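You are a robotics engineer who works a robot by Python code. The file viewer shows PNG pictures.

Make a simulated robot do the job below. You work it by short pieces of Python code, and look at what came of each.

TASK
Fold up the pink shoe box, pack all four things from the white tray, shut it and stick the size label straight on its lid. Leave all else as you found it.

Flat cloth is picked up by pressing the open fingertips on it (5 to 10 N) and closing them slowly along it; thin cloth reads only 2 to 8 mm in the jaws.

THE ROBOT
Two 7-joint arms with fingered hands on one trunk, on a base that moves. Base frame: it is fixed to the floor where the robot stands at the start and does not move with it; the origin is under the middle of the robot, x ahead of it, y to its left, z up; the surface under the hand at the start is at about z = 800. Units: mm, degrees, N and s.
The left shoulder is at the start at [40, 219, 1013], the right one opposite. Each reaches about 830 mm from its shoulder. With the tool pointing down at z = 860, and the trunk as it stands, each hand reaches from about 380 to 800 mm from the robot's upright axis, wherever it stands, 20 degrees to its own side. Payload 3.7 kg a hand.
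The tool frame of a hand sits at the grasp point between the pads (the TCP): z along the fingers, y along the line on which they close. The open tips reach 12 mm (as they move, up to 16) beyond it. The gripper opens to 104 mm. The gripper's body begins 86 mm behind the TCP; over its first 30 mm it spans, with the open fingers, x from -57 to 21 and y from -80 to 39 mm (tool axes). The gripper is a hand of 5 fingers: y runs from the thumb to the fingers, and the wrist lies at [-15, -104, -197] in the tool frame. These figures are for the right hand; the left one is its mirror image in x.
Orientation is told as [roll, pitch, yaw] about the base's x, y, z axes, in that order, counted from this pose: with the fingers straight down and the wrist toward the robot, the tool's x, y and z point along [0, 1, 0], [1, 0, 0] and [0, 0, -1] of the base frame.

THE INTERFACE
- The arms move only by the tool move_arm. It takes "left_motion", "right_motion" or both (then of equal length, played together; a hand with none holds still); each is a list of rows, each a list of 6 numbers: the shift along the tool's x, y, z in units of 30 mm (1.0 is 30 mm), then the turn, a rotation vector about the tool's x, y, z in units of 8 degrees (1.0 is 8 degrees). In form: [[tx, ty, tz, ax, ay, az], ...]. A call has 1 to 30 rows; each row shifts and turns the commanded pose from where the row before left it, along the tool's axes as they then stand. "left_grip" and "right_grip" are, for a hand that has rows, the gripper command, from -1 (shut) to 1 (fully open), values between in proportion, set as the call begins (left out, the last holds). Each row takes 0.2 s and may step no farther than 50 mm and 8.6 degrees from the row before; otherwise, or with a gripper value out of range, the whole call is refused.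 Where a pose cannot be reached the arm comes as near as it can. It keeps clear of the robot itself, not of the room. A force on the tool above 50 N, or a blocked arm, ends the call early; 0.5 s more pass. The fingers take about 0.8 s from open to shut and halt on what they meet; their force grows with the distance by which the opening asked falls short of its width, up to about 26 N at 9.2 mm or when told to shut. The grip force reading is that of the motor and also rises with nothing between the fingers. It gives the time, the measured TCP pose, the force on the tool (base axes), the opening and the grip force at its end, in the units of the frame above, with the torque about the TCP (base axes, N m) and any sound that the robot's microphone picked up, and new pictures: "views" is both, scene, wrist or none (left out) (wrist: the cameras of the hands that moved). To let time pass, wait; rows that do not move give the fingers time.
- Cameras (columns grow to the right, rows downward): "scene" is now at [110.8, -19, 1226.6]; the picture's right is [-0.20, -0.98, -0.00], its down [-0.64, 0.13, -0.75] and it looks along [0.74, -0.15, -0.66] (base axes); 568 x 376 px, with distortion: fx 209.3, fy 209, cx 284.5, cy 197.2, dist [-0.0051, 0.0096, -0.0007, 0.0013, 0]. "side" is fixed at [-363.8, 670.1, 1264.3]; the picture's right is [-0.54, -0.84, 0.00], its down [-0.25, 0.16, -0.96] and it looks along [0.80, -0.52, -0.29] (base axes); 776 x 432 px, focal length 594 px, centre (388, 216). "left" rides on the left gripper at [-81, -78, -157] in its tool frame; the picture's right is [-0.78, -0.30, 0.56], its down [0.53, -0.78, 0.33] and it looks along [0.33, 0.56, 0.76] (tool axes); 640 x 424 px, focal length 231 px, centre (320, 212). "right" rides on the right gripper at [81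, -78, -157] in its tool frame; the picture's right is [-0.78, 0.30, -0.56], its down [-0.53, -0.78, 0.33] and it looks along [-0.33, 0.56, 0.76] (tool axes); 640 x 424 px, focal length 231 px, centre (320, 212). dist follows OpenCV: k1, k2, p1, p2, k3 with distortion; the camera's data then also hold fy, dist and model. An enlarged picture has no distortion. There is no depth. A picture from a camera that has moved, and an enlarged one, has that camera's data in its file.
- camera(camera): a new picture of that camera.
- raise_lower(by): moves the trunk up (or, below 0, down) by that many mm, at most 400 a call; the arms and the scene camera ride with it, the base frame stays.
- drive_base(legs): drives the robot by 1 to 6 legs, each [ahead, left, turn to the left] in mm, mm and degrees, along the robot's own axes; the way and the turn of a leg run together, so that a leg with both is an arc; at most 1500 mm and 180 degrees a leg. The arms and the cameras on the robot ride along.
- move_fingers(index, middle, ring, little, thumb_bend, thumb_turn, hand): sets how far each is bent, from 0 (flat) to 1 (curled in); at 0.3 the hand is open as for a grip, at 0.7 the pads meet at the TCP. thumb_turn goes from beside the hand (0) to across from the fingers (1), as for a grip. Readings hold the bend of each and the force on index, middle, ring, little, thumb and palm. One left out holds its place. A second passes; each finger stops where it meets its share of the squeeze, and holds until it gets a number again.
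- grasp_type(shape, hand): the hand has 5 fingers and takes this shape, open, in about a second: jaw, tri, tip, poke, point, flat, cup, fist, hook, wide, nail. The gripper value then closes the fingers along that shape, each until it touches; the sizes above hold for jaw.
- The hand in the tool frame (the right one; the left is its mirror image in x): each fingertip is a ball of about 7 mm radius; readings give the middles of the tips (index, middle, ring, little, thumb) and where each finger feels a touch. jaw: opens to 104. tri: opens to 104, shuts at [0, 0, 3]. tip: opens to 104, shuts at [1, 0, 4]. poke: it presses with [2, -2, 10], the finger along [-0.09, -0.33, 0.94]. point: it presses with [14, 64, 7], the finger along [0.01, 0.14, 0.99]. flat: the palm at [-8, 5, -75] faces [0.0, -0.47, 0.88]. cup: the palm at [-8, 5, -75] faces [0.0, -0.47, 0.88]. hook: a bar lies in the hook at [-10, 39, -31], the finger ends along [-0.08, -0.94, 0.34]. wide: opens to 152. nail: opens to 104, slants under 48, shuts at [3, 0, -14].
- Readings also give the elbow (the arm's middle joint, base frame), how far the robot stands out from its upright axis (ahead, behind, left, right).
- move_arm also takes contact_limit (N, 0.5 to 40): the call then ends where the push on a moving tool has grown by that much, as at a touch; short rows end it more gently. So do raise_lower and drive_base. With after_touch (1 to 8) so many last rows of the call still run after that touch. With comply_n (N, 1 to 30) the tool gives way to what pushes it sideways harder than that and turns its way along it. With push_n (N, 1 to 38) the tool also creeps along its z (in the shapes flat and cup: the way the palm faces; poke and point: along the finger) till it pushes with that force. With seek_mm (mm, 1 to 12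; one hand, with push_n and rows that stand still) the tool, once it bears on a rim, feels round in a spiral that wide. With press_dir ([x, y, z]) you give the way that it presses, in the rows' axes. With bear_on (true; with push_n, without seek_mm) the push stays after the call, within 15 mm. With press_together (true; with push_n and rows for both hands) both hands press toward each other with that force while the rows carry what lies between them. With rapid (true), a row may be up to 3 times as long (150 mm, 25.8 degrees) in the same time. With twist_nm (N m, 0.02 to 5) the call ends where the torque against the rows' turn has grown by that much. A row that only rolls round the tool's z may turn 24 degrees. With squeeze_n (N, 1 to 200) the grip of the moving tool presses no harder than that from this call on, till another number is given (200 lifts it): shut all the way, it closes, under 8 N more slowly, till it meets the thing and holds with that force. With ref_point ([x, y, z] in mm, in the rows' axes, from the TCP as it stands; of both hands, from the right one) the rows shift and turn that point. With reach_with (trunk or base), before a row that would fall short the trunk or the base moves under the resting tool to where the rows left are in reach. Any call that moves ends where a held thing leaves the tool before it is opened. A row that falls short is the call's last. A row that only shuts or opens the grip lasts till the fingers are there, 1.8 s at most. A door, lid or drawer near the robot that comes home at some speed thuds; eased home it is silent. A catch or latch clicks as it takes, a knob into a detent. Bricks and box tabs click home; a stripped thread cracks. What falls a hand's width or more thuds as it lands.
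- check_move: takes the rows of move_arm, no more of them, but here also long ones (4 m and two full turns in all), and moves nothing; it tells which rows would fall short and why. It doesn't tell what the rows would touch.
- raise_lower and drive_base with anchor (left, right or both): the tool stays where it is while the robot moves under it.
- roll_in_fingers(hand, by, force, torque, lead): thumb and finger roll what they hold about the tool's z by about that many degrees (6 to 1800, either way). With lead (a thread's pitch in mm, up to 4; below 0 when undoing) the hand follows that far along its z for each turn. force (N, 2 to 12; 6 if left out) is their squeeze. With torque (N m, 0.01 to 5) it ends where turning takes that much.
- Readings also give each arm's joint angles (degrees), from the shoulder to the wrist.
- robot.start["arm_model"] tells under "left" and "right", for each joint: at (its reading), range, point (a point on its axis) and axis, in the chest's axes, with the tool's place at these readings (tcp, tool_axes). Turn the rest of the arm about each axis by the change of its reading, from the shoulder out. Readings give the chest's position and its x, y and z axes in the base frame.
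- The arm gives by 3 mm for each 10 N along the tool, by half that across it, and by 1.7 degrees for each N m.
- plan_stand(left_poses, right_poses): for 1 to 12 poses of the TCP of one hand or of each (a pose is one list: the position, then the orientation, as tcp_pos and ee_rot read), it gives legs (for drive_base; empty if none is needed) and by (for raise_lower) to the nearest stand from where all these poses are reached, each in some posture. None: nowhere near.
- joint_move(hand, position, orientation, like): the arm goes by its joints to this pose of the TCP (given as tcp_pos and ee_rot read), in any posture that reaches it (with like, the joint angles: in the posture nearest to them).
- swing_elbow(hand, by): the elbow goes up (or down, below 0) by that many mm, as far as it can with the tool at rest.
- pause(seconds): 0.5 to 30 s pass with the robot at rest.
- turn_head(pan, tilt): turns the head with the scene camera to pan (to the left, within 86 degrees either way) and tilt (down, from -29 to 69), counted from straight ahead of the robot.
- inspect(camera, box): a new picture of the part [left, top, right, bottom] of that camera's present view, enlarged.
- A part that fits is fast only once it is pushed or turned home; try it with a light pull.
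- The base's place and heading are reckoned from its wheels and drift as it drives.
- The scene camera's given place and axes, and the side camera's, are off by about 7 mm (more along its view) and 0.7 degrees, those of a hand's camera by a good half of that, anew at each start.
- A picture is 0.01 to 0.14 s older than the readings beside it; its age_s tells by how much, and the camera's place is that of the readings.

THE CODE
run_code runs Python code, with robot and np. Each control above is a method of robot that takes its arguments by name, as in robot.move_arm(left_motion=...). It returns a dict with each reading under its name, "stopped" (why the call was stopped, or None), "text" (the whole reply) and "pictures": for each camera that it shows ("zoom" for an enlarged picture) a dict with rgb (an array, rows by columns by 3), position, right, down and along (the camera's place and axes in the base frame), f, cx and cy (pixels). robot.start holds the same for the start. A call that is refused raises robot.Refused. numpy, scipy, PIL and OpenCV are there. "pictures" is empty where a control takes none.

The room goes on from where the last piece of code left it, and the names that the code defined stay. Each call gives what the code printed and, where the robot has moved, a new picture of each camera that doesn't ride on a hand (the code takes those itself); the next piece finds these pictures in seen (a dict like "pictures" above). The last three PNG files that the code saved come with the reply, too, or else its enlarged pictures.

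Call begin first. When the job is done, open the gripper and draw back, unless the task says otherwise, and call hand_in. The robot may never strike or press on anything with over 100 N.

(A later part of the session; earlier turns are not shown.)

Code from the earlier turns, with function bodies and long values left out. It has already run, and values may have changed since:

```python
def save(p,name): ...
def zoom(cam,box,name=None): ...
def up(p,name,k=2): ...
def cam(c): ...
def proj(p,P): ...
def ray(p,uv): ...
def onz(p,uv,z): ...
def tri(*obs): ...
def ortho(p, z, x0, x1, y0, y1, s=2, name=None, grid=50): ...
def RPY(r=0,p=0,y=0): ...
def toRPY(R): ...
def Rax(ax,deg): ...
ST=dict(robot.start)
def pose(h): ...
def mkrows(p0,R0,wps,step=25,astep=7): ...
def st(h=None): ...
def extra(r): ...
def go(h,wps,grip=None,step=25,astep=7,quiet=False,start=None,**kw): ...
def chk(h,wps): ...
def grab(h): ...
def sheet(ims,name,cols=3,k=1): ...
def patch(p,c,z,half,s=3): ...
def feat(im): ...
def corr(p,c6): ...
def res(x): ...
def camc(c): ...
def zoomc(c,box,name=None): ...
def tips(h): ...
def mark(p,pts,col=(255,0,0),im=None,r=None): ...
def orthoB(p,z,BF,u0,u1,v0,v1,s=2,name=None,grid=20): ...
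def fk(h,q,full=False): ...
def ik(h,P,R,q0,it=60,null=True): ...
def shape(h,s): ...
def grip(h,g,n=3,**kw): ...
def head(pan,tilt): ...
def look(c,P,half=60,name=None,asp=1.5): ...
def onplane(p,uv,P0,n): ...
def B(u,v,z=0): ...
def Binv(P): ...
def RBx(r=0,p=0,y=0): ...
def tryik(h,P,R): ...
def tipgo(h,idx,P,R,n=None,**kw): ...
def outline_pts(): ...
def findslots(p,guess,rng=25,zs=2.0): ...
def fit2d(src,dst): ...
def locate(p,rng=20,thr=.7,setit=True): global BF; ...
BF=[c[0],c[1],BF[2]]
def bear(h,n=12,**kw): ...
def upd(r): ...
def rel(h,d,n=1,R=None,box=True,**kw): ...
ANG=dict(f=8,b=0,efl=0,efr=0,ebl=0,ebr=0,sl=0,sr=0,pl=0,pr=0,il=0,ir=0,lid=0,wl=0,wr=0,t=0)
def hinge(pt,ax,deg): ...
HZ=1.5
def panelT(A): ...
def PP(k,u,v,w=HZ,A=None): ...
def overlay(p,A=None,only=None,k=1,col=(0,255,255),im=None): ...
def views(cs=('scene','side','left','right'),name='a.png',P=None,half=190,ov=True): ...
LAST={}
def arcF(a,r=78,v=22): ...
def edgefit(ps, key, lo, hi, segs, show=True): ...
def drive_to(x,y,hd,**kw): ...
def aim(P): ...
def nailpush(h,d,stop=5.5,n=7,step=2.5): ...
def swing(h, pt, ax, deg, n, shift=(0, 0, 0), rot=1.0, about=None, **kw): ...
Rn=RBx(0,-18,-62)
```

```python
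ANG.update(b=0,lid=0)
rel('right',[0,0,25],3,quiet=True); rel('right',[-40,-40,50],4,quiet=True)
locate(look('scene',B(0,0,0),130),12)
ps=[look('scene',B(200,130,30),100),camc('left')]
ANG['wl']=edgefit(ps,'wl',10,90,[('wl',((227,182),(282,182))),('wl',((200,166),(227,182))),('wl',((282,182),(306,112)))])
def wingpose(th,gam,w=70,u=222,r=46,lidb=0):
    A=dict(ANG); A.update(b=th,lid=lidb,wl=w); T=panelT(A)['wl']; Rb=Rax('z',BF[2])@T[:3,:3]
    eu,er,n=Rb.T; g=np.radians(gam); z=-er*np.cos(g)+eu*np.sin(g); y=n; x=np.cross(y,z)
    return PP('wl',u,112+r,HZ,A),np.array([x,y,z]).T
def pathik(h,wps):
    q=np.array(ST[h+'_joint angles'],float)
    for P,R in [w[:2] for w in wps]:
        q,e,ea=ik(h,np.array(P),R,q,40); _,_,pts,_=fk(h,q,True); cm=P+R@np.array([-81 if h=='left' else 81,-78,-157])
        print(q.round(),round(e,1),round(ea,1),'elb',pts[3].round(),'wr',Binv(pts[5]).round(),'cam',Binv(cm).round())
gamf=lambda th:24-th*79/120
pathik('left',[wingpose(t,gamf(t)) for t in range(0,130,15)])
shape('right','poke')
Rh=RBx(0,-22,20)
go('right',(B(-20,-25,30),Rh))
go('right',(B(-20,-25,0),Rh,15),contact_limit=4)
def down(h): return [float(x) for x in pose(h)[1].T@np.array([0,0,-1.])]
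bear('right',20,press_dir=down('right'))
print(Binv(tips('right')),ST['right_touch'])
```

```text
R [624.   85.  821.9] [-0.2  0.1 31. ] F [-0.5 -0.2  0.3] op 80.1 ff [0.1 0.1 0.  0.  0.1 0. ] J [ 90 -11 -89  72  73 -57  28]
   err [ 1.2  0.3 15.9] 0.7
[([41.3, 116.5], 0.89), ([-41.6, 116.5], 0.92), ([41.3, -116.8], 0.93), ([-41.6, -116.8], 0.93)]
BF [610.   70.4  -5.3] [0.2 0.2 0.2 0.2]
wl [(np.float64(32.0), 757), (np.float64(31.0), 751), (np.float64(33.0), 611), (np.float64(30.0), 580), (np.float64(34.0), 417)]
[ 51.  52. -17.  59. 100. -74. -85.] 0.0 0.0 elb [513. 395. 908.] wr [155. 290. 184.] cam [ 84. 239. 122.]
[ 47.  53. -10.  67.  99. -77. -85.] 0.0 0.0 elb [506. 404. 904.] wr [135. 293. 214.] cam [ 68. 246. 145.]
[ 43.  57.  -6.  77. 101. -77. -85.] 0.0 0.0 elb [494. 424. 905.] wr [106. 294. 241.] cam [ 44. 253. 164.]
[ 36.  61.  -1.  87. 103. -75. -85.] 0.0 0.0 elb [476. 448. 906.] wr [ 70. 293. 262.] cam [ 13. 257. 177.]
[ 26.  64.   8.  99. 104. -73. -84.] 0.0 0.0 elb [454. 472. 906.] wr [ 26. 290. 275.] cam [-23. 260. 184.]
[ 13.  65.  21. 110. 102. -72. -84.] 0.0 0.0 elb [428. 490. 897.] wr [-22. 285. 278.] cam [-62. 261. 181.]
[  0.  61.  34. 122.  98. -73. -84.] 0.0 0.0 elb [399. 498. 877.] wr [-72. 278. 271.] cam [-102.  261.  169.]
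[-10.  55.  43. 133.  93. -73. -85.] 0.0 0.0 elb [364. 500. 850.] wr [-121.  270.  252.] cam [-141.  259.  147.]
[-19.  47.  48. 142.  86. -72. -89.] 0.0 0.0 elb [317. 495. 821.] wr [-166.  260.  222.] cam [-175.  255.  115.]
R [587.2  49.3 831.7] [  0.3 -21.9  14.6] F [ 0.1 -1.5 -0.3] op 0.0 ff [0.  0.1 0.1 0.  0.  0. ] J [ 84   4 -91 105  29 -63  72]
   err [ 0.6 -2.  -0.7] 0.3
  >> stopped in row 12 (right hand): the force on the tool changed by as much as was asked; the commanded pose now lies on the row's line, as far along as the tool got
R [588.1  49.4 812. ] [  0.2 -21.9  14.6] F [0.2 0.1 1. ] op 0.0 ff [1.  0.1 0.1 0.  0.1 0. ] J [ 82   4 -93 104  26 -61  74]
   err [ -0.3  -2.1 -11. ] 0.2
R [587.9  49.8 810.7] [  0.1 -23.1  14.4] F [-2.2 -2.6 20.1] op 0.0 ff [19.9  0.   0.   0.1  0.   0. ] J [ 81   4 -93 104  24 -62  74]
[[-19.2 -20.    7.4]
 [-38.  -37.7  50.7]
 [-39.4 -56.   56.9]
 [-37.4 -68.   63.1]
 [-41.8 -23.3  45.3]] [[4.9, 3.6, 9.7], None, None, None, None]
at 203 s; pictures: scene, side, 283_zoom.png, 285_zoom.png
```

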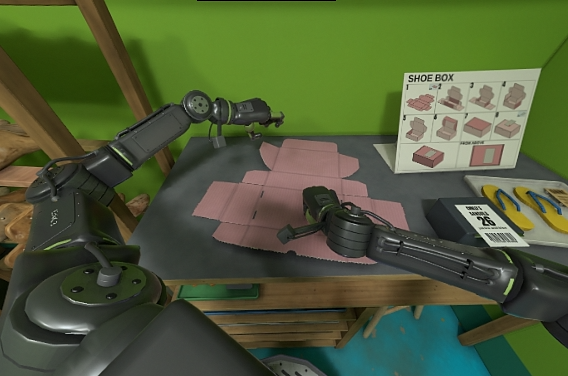

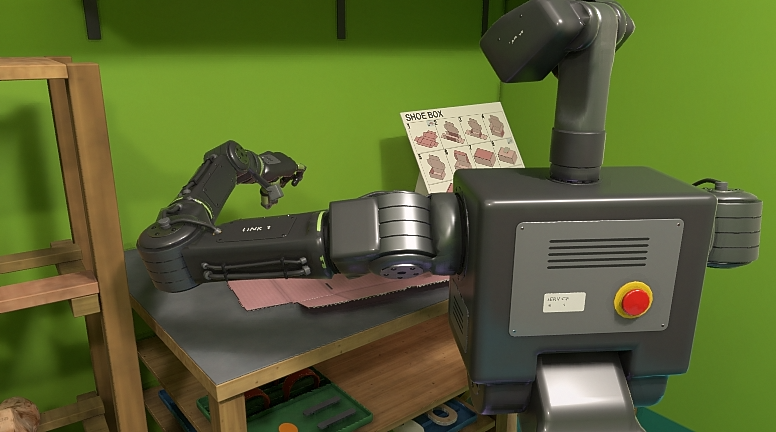

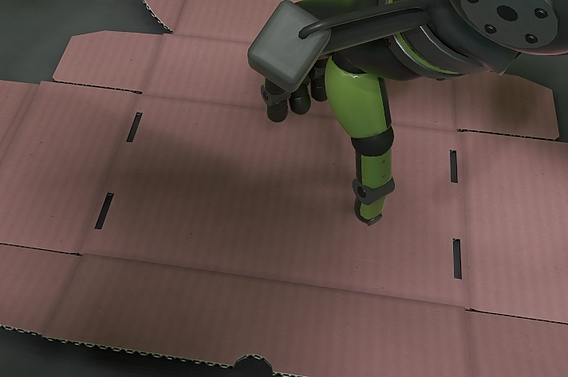

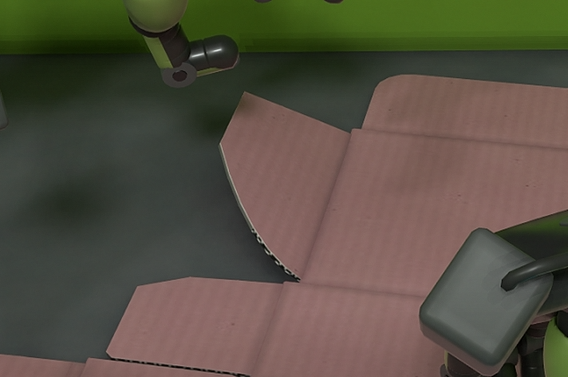

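```python
shape('left','tip'); print(ST['left_fingertips'],ST['left_opening'])
P0,R0w=wingpose(0,24)
off=Rax('z',BF[2])@np.array([0,7,0.])
go('left',[(P0+off+[0,0,60],R0w)])
go('left',[(P0+off,R0w,10),(P0,R0w,3)],contact_limit=4)
print(Binv(tips('left')),ST['left_touch'])
grip('left',-1,8,squeeze_n=18); st('left'); print(Binv(tips('left')),ST['left_touch'])
ANG['wl']=70
views(('scene','left'),P=B(180,80,40),half=150)
```

```text
[[-0.2, 56.0, 3.1], [9.0, -4.1, -46.4], [25.6, -6.7, -55.0], [36.5, -8.1, -62.2], [-1.1, -57.2, 1.4]] 91.0
L [842.7 183.8 906.1] [ 24.1 -20.2 -95.8] F [ 0.1 -0.5  0. ] op 89.8 ff [0.  0.  0.  0.  0.1 0. ] J [ 66  59 -36  58 112 -74 -82]
   err [ 0.9  0.1 -0.4] 0.5
L [842.8 178.  846.6] [ 24.  -19.8 -95.1] F [-0.6  0.  -0.2] op 89.8 ff [0.1 0.  0.1 0.  0.  0. ] J [ 57  58 -35  59 113 -68 -86]
   err [ 0.2 -1.1 -0.9] 0.3
[[222.8  73.5  63.8]
 [211.  148.2  87.5]
 [222.6 155.7 100.4]
 [229.7 160.7 110.3]
 [221.8 183.9  24.6]] None
L [843.6 178.1 847.6] [ 23.9 -19.8 -95.1] F [ 0.1 -1.2  1.7] op 2.0 ff [17.   0.   0.   0.  15.7  0. ] J [ 57  58 -34  59 113 -68 -86]
[[216.7 140.4  42.1]
 [207.1 149.6 100.7]
 [219.2 157.4 110.8]
 [227.9 160.7 118.7]
 [222.  150.3  35.8]] [[-4.9, -15.5, -1.5], None, None, None, [-0.1, -21.7, -5.4]]
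at 214 s; pictures: scene, side, a.png
```

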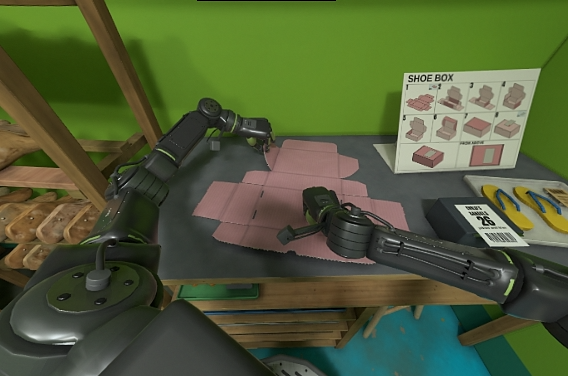

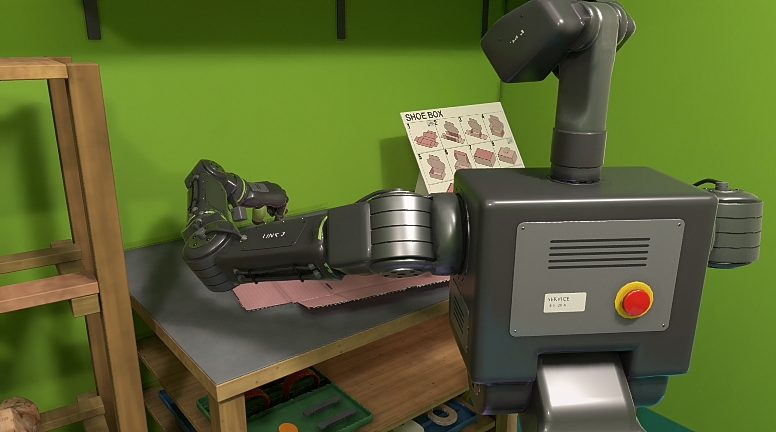

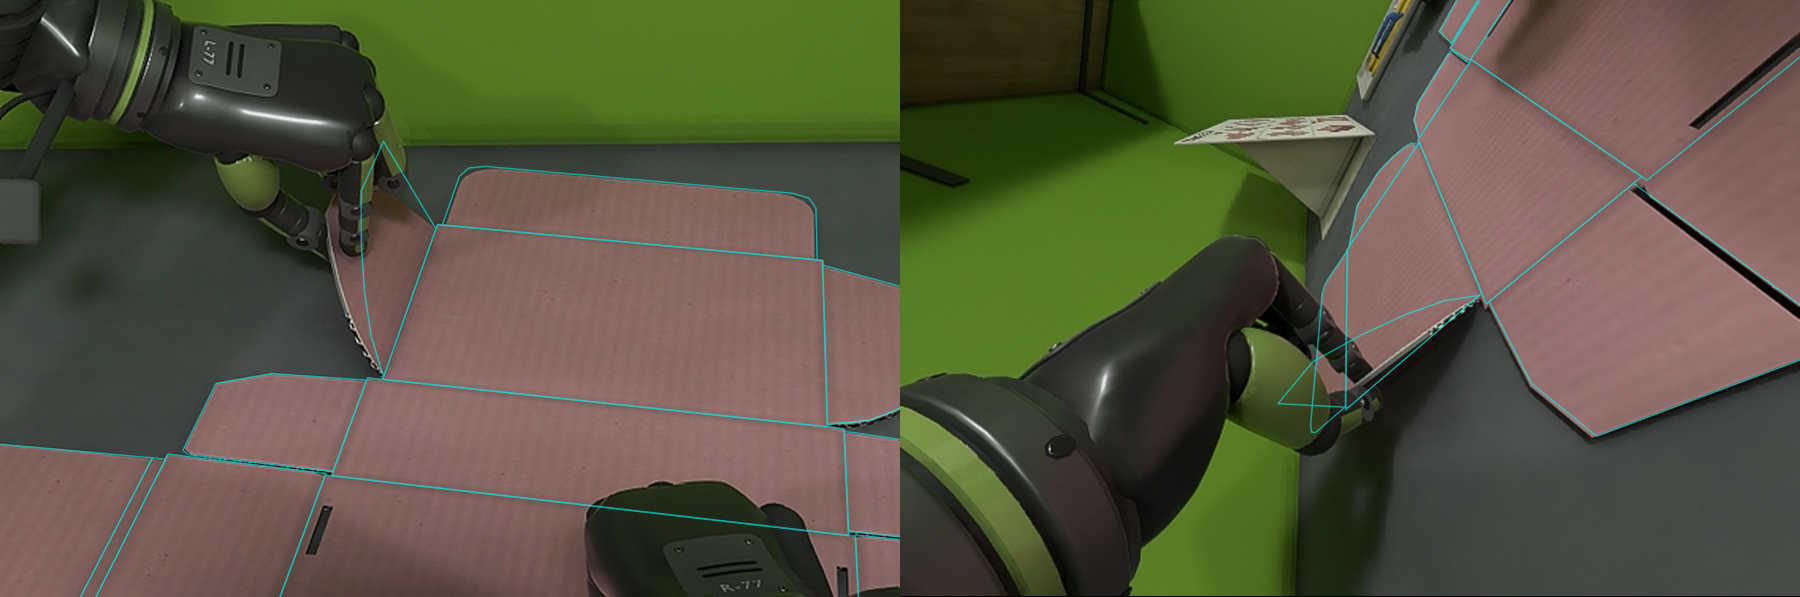

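```python
pt_tool=np.array(ST['left_fingertips'])[[0,4]].mean(0); q0=Binv(tips('left')[[0,4]].mean(0))
def lidwp(th,dv=-6):
    q=(hinge([79,0,HZ],'y',-th)@np.r_[q0+[0,dv,-dv*.7],1])[:3]; R=wingpose(th,gamf(th),w=62)[1]
    return (B(*q)-R@pt_tool,R,1)
go('left',[lidwp(0)[:2]+(3,)],quiet=True)
for t0 in (0,25,50):
    go('left',[lidwp(t) for t in np.linspace(t0,t0+25,9)[1:]],quiet=True); print(t0+25,Binv(tips('left')[[0,4]].mean(0)),np.array(ST['left_force']),ST['left_opening'],ST['left_finger forces'],ST['right_force'],ST['left_elbow'])
ANG.update(b=70,lid=8,wl=58)
views(('scene','right'),P=B(120,50,110),half=200); st()
```

```text
25 [190.1 138.   98. ] [-0.6  1.4 -4.8] 2.0 [10.3, 0.0, 0.0, 0.0, 12.6, 0.0] [-4.8, -2.9, 19.8] [495.5, 442.8, 935.6]
50 [137.5 139.5 136.3] [ 0.7  1.1 -5.4] 2.0 [12.0, 0.1, 0.0, 0.0, 14.2, 0.0] [-3.1, -1.4, 20.1] [459.3, 482.0, 959.7]
75 [ 75.7 141.3 148.1] [ 1.7  0.3 -3.7] 1.2 [11.7, 0.0, 0.0, 0.0, 14.0, 0.0] [-2.9, -1.9, 19.9] [392.1, 535.2, 1060.6]
L [690.6 188.  953.8] [  51.4   -7.2 -122.5] F [ 1.7  0.3 -3.7] op 1.2 ff [11.7  0.   0.   0.  14.   0. ] J [  30   99  -25  105  151  -48 -119]
R [587.4  49.6 810.6] [  0.  -23.2  14.5] F [-2.9 -1.9 19.9] op 0.0 ff [20.   0.   0.1  0.1  0.   0. ] J [ 81   4 -93 104  23 -62  74]
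at 221 s; pictures: scene, side, a.png
```

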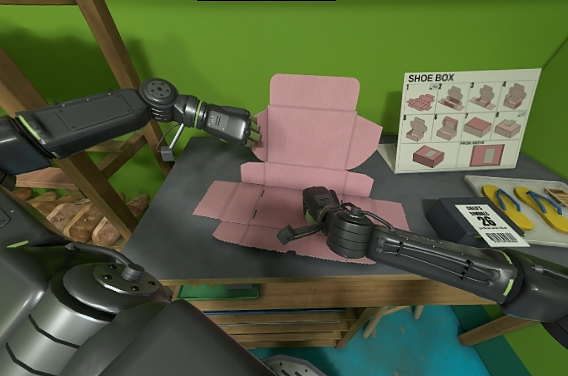

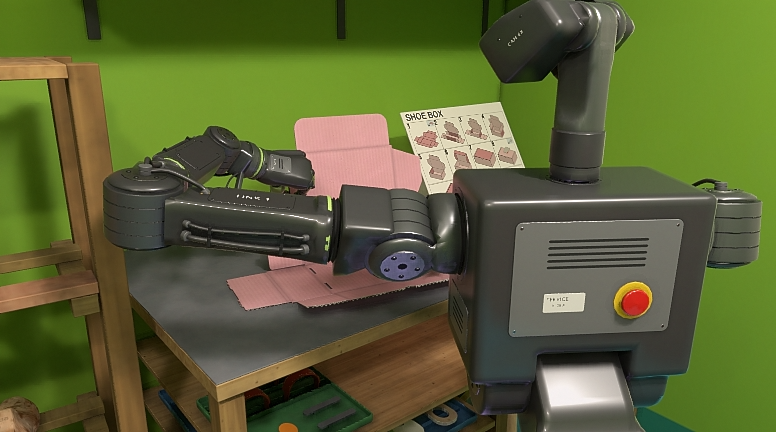

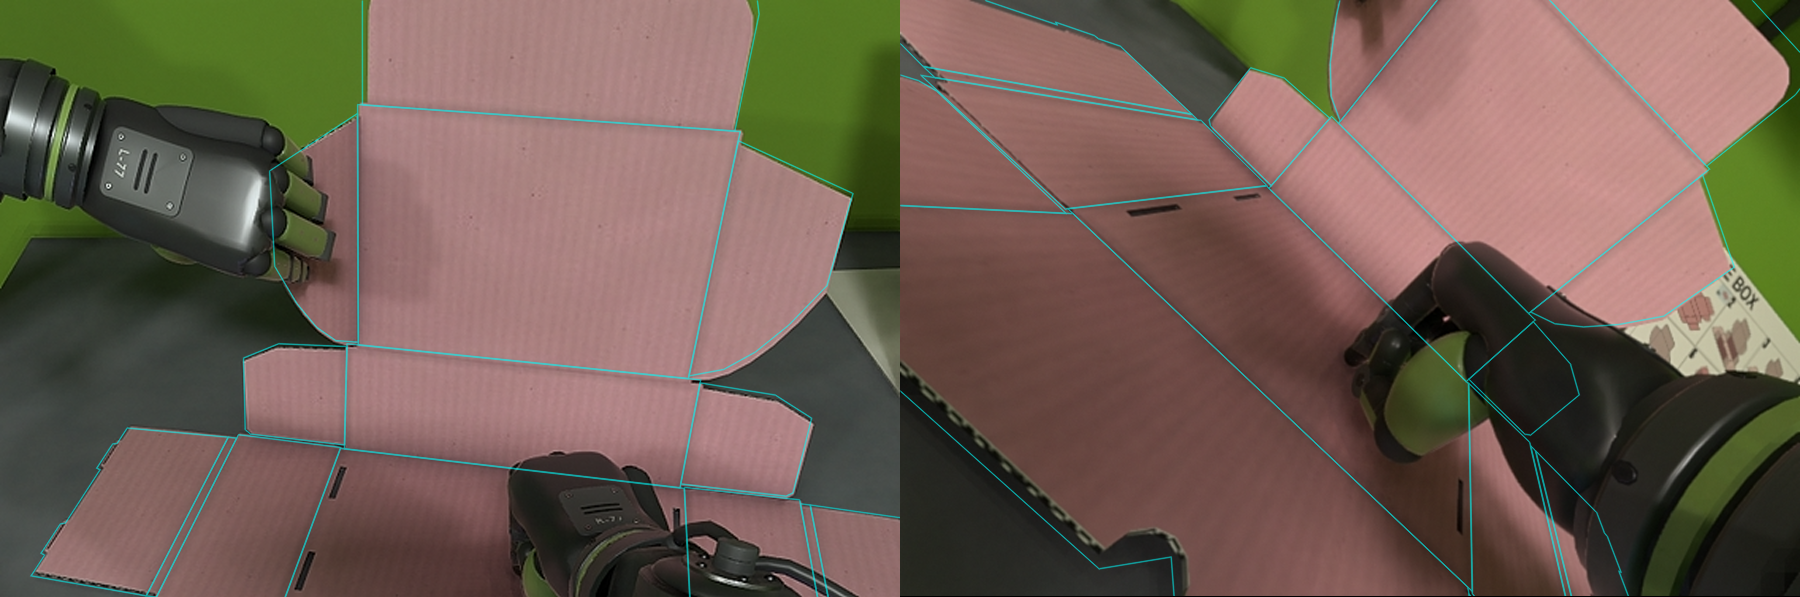

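```python
for t0 in (75,90,105):
    go('left',[lidwp(t) for t in np.linspace(t0,t0+15,6)[1:]],quiet=True); print(t0+15,Binv(tips('left')[[0,4]].mean(0)),np.array(ST['left_force']),ST['left_opening'],ST['left_finger forces'],ST['right_force'],ST['right_finger forces'],ST['left_elbow'])
ANG.update(b=115,lid=10,wl=58)
views(('scene','right','side'),P=B(20,50,110),half=200); st()
```

```text
90 [ 38.2 141.1 142.4] [ 2.9  0.8 -2.1] 1.2 [12.0, 0.0, 0.0, 0.0, 14.9, 0.0] [-1.8, -1.7, 20.0] [19.9, 0.0, 0.1, 0.1, 0.0, 0.1] [356.2, 545.4, 1083.3]
105 [  2.5 140.  127.5] [ 3.5  2.  -1.3] 1.2 [12.1, 0.1, 0.1, 0.0, 15.4, 0.0] [-2.4, -2.8, 20.1] [19.7, 0.1, 0.0, 0.0, 0.0, 0.0] [319.6, 555.3, 1090.4]
120 [-26.2 141.5 103.5] [ 3.7  2.3 -0.1] 1.2 [12.5, 0.0, 0.0, 0.0, 15.9, 0.0] [-2.3, -1.3, 19.8] [19.5, 0.0, 0.0, 0.0, 0.0, 0.1] [295.0, 552.7, 1108.9]
L [588.4 196.4 902.4] [  62.2   13.8 -120.1] F [ 3.7  2.3 -0.1] op 1.2 ff [12.5  0.   0.   0.  15.9  0. ] J [  52  119  -60  140  135  -18 -127]
R [586.2  50.2 810.1] [  0.  -23.2  14.5] F [-2.3 -1.3 19.8] op 0.0 ff [19.5  0.   0.   0.   0.   0.1] J [ 80   4 -94 104  23 -62  74]
at 225 s; pictures: scene, side, a.png
```

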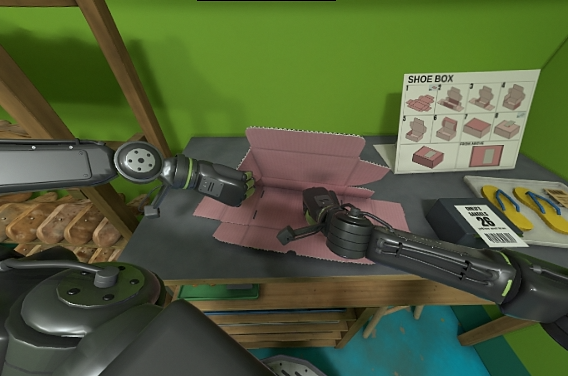

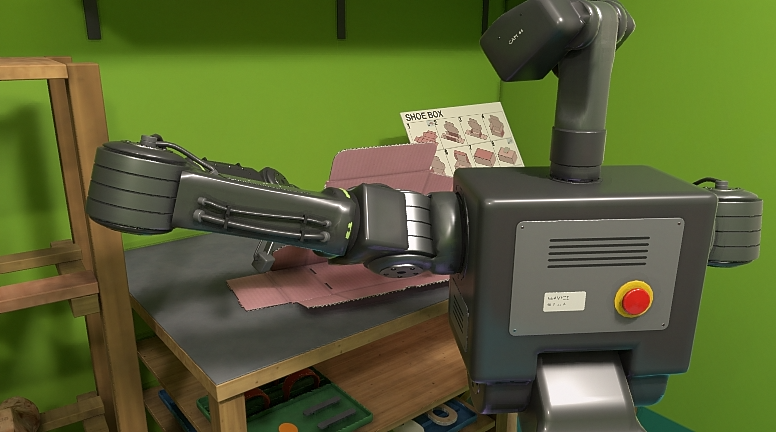

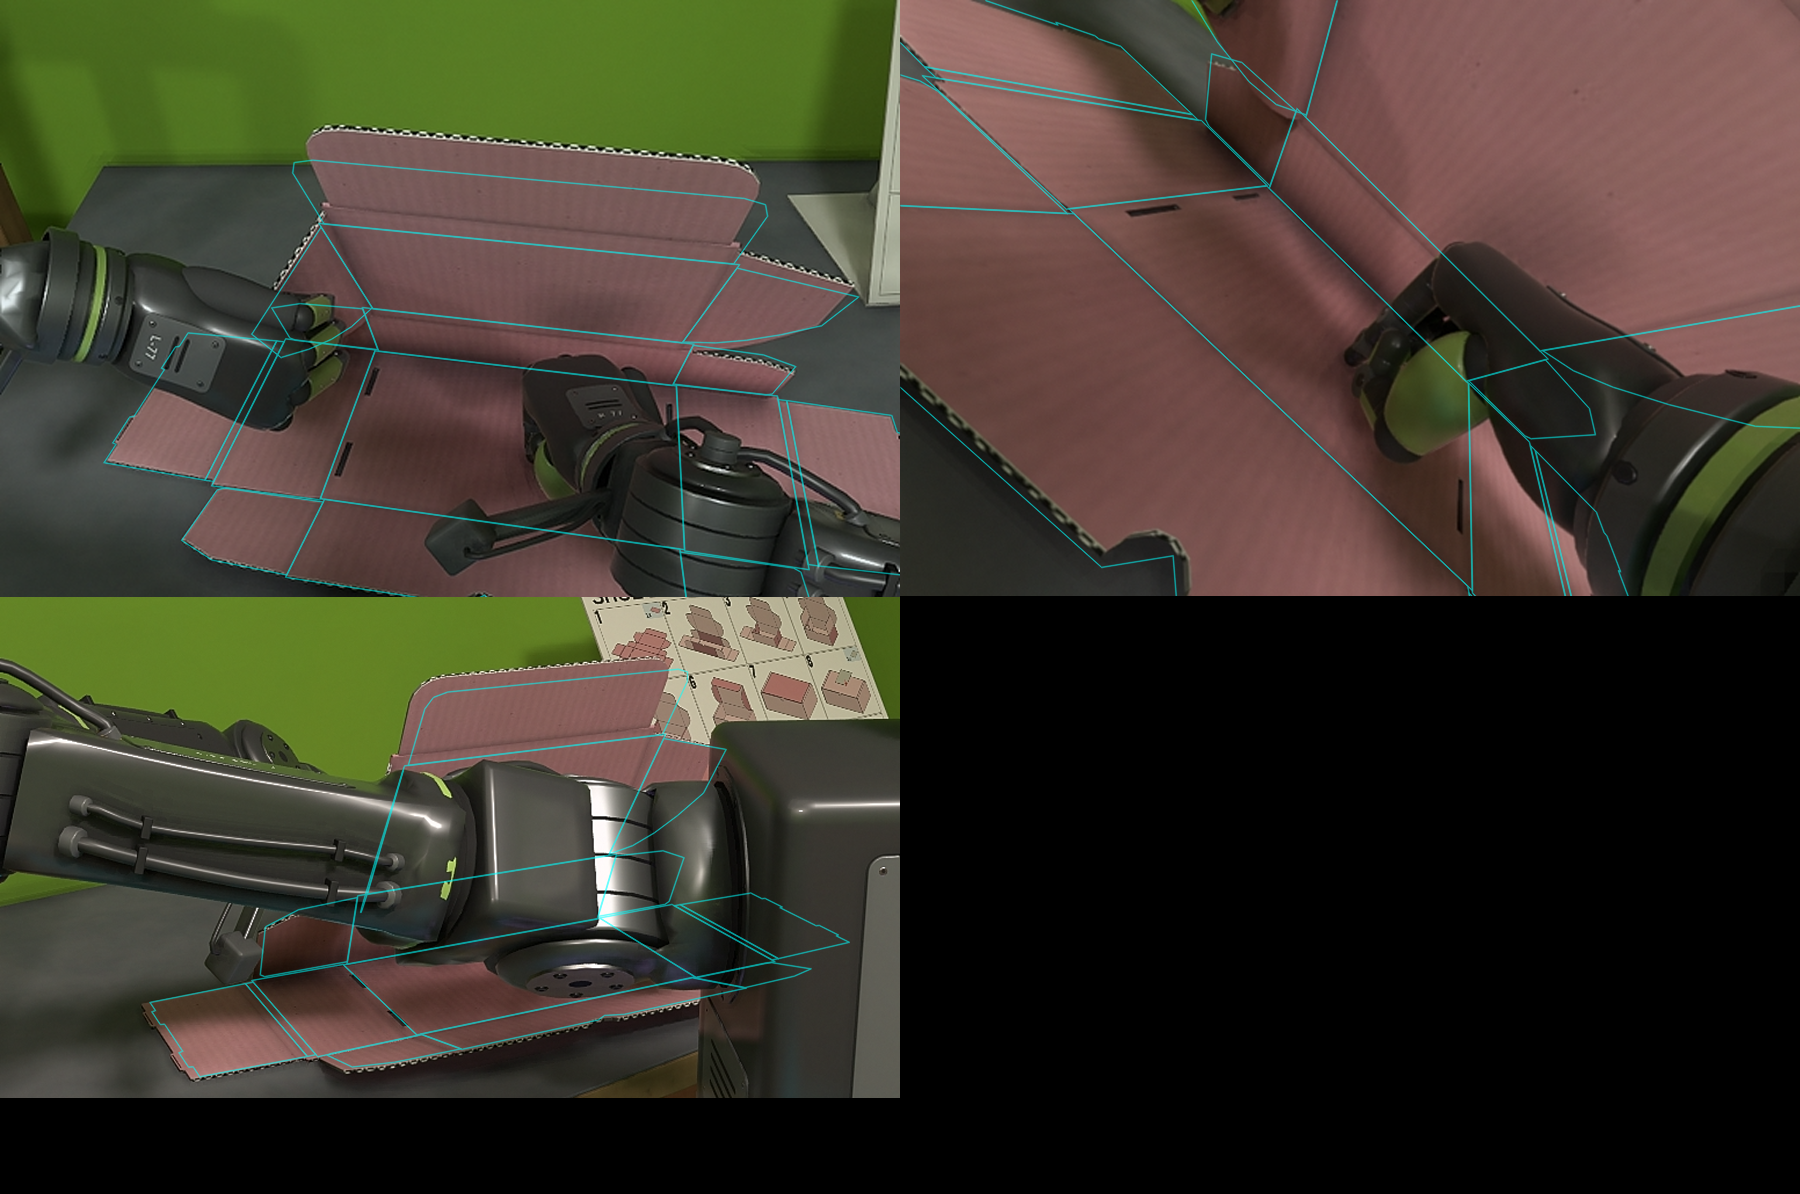

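```python
SEG={'b':[('ebl',((139,195),(85,195))),('ebr',((139,-195),(85,-195))),('ebr',((155,-122),(152,-169))),('ebl',((155,122),(152,169)))],
 'lid':[('t',((385,-95),(385,95))),('t',((315,109),(370,109))),('t',((315,-109),(370,-109))),('wr',((227,-182),(282,-182))),('wr',((282,-182),(306,-112)))],
 'f':[('f',((-157,20),(-157,118))),('f',((-157,-20),(-157,-118))),('efl',((-139,195),(-85,195))),('efr',((-139,-195),(-85,-195)))],
 'wl':[('wl',((227,182),(282,182))),('wl',((200,166),(227,182))),('wl',((282,182),(306,112)))],
 'wr':[('wr',((227,-182),(282,-182))),('wr',((200,-166),(227,-182))),('wr',((282,-182),(306,-112)))]}
def fit(keys,ps,rng=15):
    for k in keys: ANG[k]=float(edgefit(ps,k,ANG[k]-rng,ANG[k]+rng+1,SEG[k]))
fit(['b','lid'],[LAST['scene'],LAST['right']])
for t in (110,100,92,85,78):
    go('left',[lidwp(t)[:2]+(3,)],quiet=True); grip('left',-1,4)
    F=Rax('z',-BF[2])@np.array(ST['left_force']); q=Binv(tips('left')[[0,4]].mean(0))-[79,0,HZ]
    print(t,F,'moment',round((q[0]*F[2]-q[2]*F[0])/1000,3))
ANG.update(b=78,lid=0); ps=[look('scene',B(80,0,130),220),camc('right')]; fit(['b','lid'],ps)
views(('scene','right'),P=B(80,0,130),half=220)
```

```text
b [(np.float64(119.0), 313), (np.float64(118.0), 311), (np.float64(120.0), 276), (np.float64(121.0), 254), (np.float64(117.0), 250)]
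lid [(np.float64(0.0), 502), (np.float64(-1.0), 361), (np.float64(-2.0), 255), (np.float64(1.0), 242), (np.float64(22.0), 214)]
110 [ 1.7  3.1 -0.1] moment -0.196
100 [0.1 3.  1.3] moment -0.099
92 [0.1 2.9 0.7] moment -0.05
85 [-1.5  2.8  1.1] moment 0.177
78 [-0.9  3.5 -0.2] moment 0.137
b [(np.float64(77.0), 1161), (np.float64(78.0), 1160), (np.float64(79.0), 1151), (np.float64(76.0), 1142), (np.float64(80.0), 1121)]
lid [(np.float64(0.0), 1225), (np.float64(1.0), 1191), (np.float64(-1.0), 1010), (np.float64(2.0), 1005), (np.float64(3.0), 798)]
at 235 s; pictures: scene, side, a.png
```

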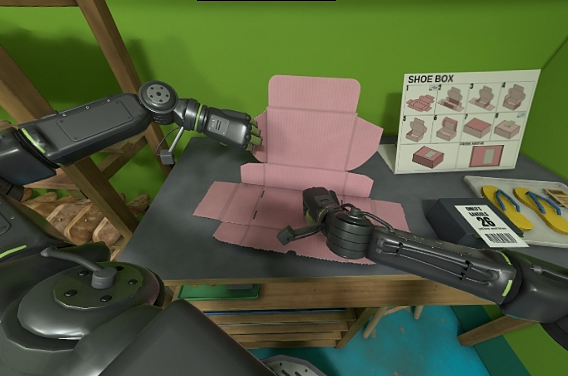

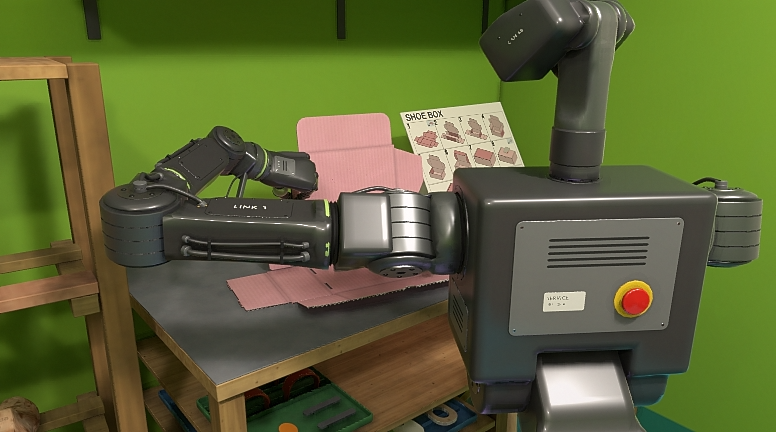

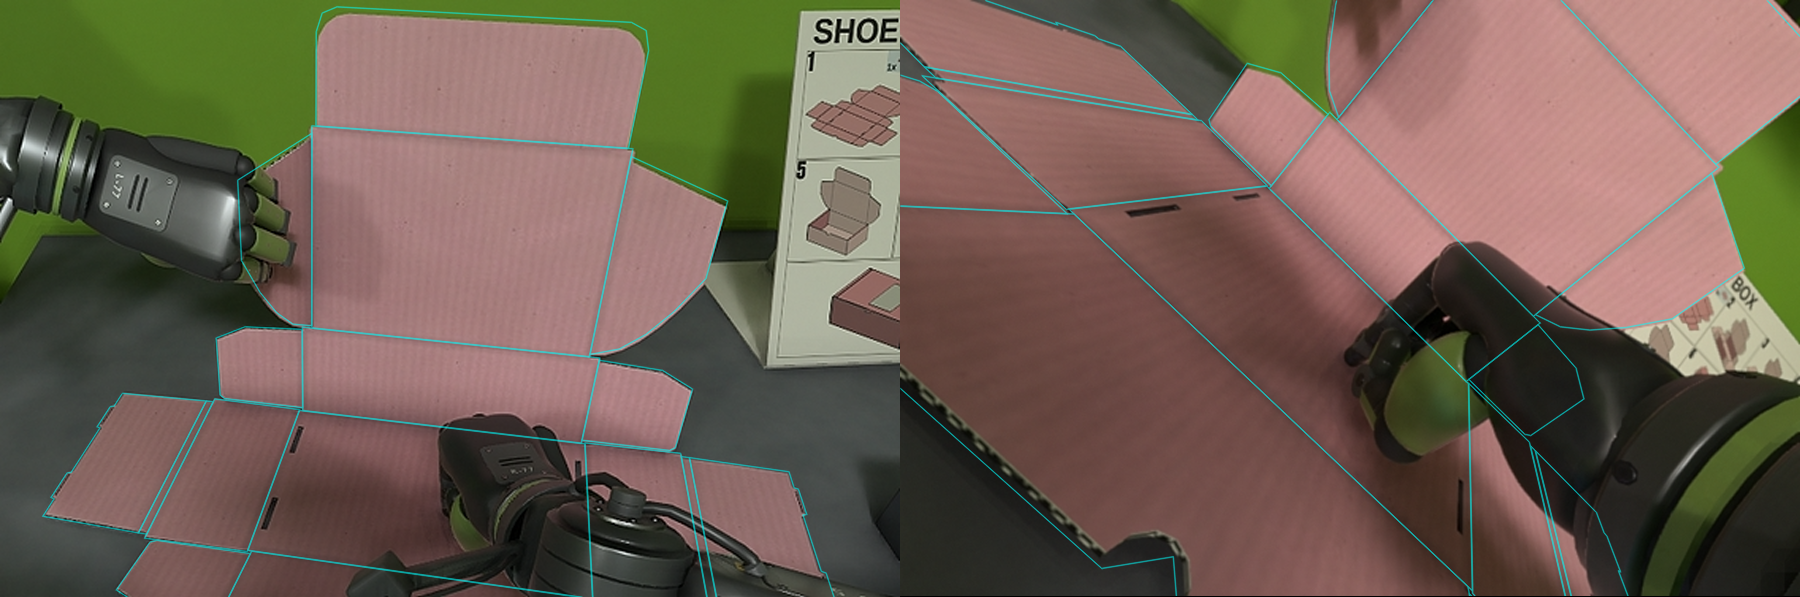

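```python
go('left',[lidwp(89,dv=4)[:2]+(4,)],quiet=True)
grip('left',0.2,5,squeeze_n=200)
p,R=pose('left'); go('left',(p-R[:,2]*70,R),quiet=True)
ANG.update(b=88,lid=0,wl=35); ps=[look('scene',B(80,0,130),220),camc('right'),camc('left')]; fit(['b','lid','wl','b','lid'],ps)
views(('scene','right','left'),P=B(80,0,130),half=220); st()
```

```text
b [(np.float64(77.0), 2143), (np.float64(76.0), 2137), (np.float64(78.0), 2122), (np.float64(75.0), 2097), (np.float64(79.0), 2073)]
lid [(np.float64(-3.0), 1556), (np.float64(-4.0), 1405), (np.float64(-2.0), 1360), (np.float64(-5.0), 1253), (np.float64(-6.0), 1176)]
wl [(np.float64(40.0), 785), (np.float64(46.0), 758), (np.float64(47.0), 753), (np.float64(39.0), 730), (np.float64(48.0), 714)]
b [(np.float64(77.0), 2143), (np.float64(76.0), 2137), (np.float64(78.0), 2122), (np.float64(75.0), 2097), (np.float64(79.0), 2073)]
lid [(np.float64(-3.0), 1556), (np.float64(-4.0), 1405), (np.float64(-2.0), 1360), (np.float64(-5.0), 1253), (np.float64(-6.0), 1176)]
L [615.  229.6 985.8] [  54.7   -0.9 -123.5] F [0.3 0.1 1.2] op 61.9 ff [0.  0.  0.1 0.1 0.  0. ] J [  66  113  -55  119  151  -50 -120]
R [586.2  50.3 810.1] [  0.  -23.2  14.5] F [-2.2 -1.9 21.7] op 0.0 ff [20.9  0.   0.   0.   0.1  0.1] J [ 80   4 -94 104  23 -62  74]
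at 240 s; pictures: scene, side, a.png
```

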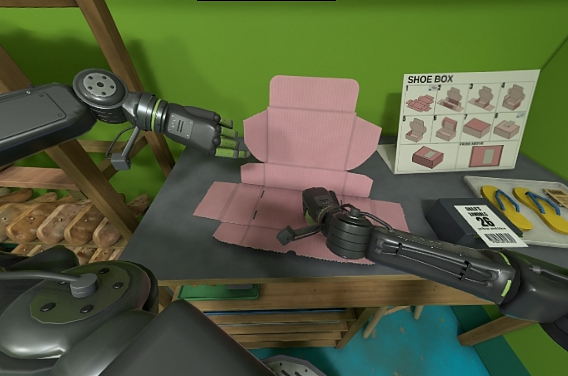

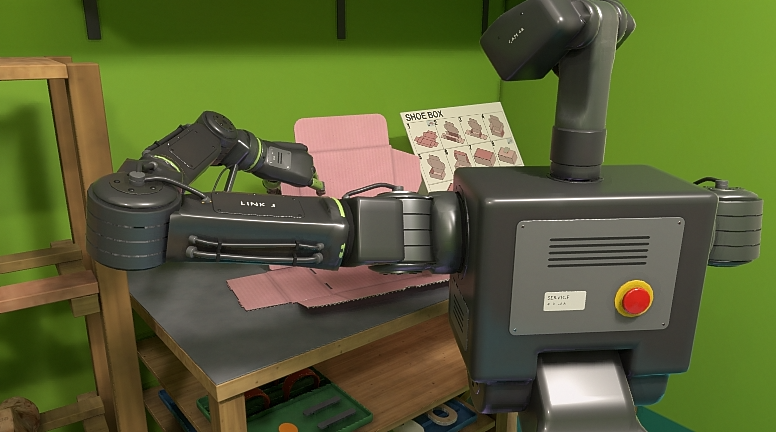

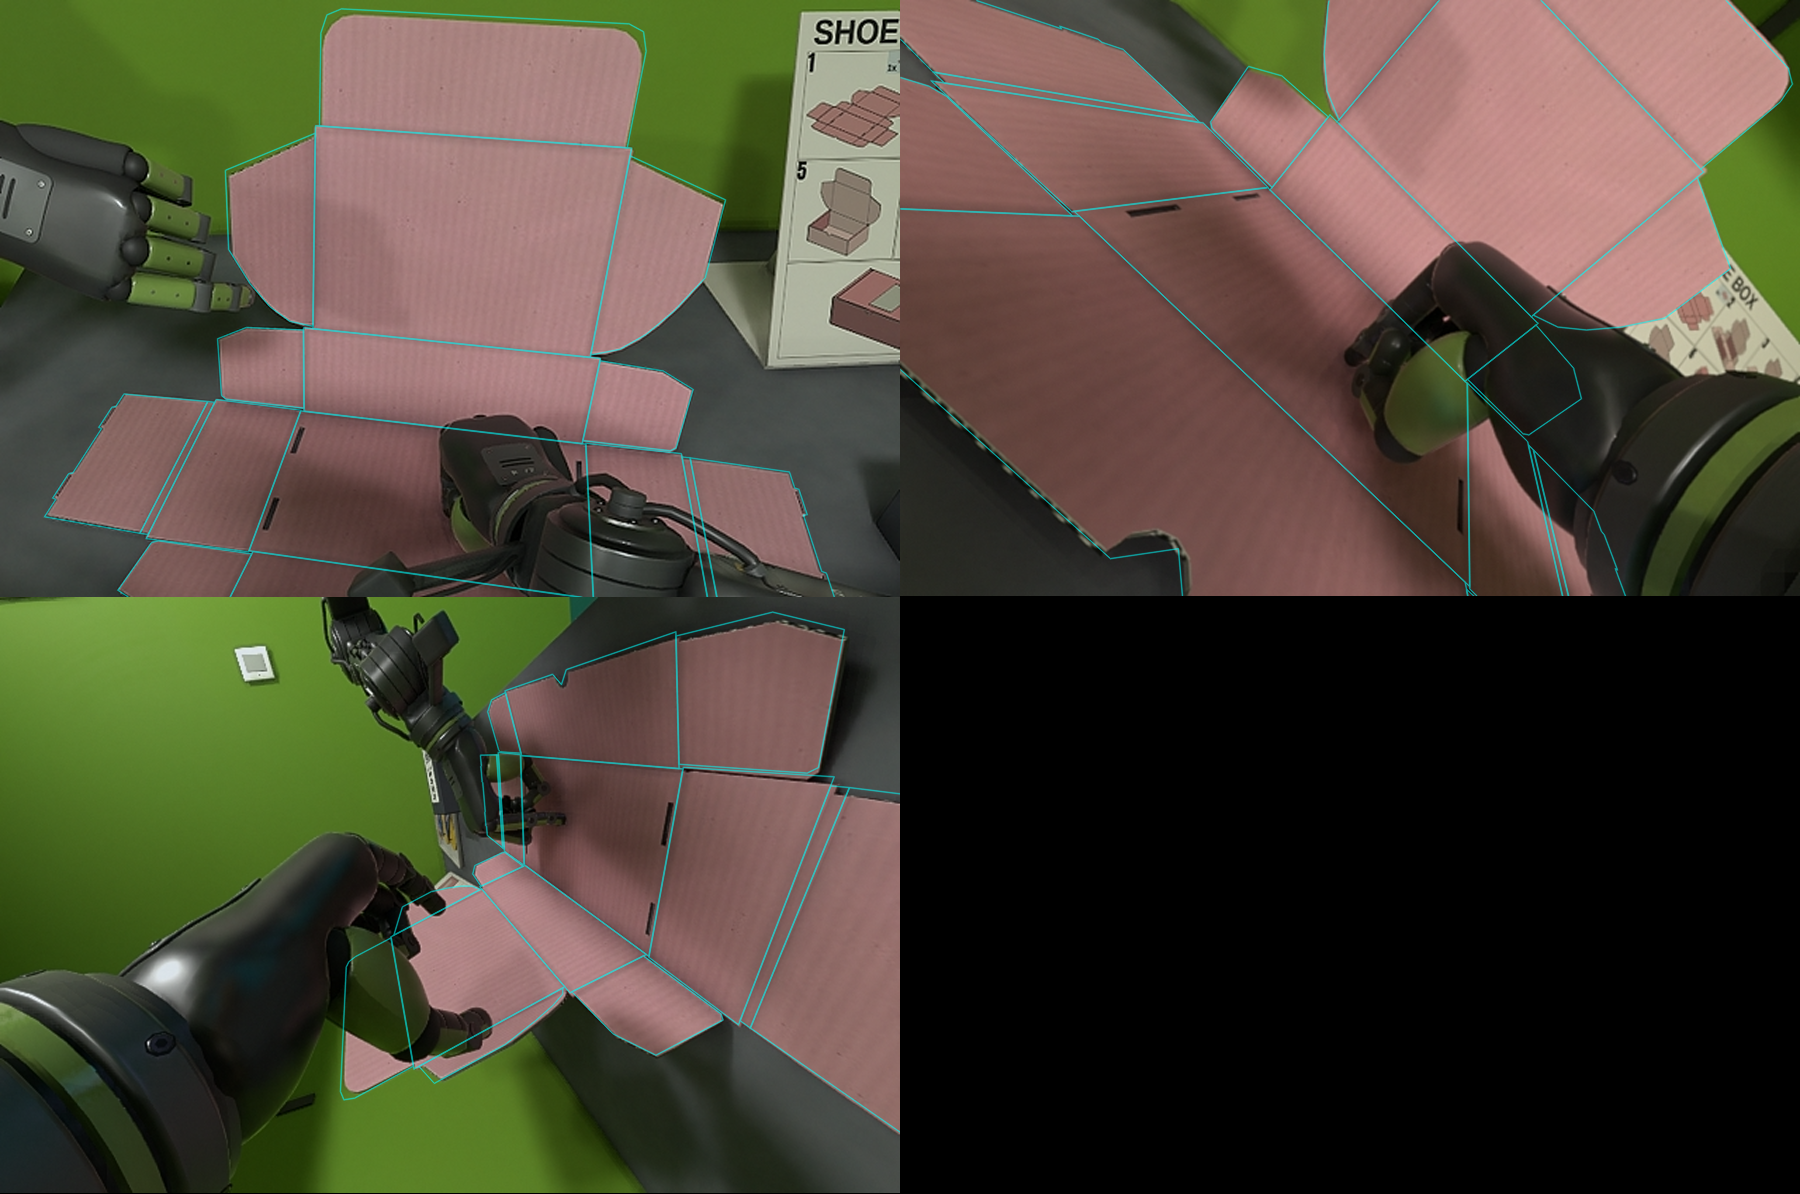

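```python
ANG.update(b=77,lid=-3,wl=40)
def lift(h,dz,n=None):
    p,R=pose(h); go(h,(p+[0,0,22],R,3),quiet=True)
    if dz>22: go(h,(p+[0,0,dz],R),quiet=True)
lift('right',60)
go('right',(B(-120,-160,170),RBx(0,-15,20)),quiet=True)
go('left',(B(-20,170,230),RBx(20,-10,-70)),quiet=True)
drive_to(70,75,-5)
aim(B(0,0,40)); st()
locate(look('scene',B(0,0,0),130),25)
views()
```

```text
R [588.3  49.2 817.3] [ -0.3 -22.1  14.6] F [ 0.9  0.7 -0.5] op 0.0 ff [0. 0. 0. 0. 0. 0.] J [ 82   4 -92 104  26 -62  73]
   err [-2.1  1.1 14.8] 1.1
base [70.5, 76.8, -4.7] out [441.0, 419.0, 554.0, 435.0]
L [ 457.4  425.9 1032. ] [ 20.3  -9.8 -52.1] F [0.2 0.5 0.6] op 61.9 ff [0.  0.  0.  0.1 0.  0. ] J [ 39 126 -22 119 140 -47 -46]
R [463.9  78.4 970.2] [  0.2 -14.9  38.1] F [0.3 0.3 0.6] op 0.0 ff [0.  0.  0.1 0.  0.  0. ] J [100  31 -74 126  67 -72  58]
[([42.3, 119.5], 0.92), ([-41.6, 119.5], 0.92), ([42.6, -113.5], 0.93), ([-40.9, -113.5], 0.94)]
BF [610.9  73.3  -5.2] [0.5 0.4 0.3 0.4]
at 252 s; pictures: scene, side, a.png
```

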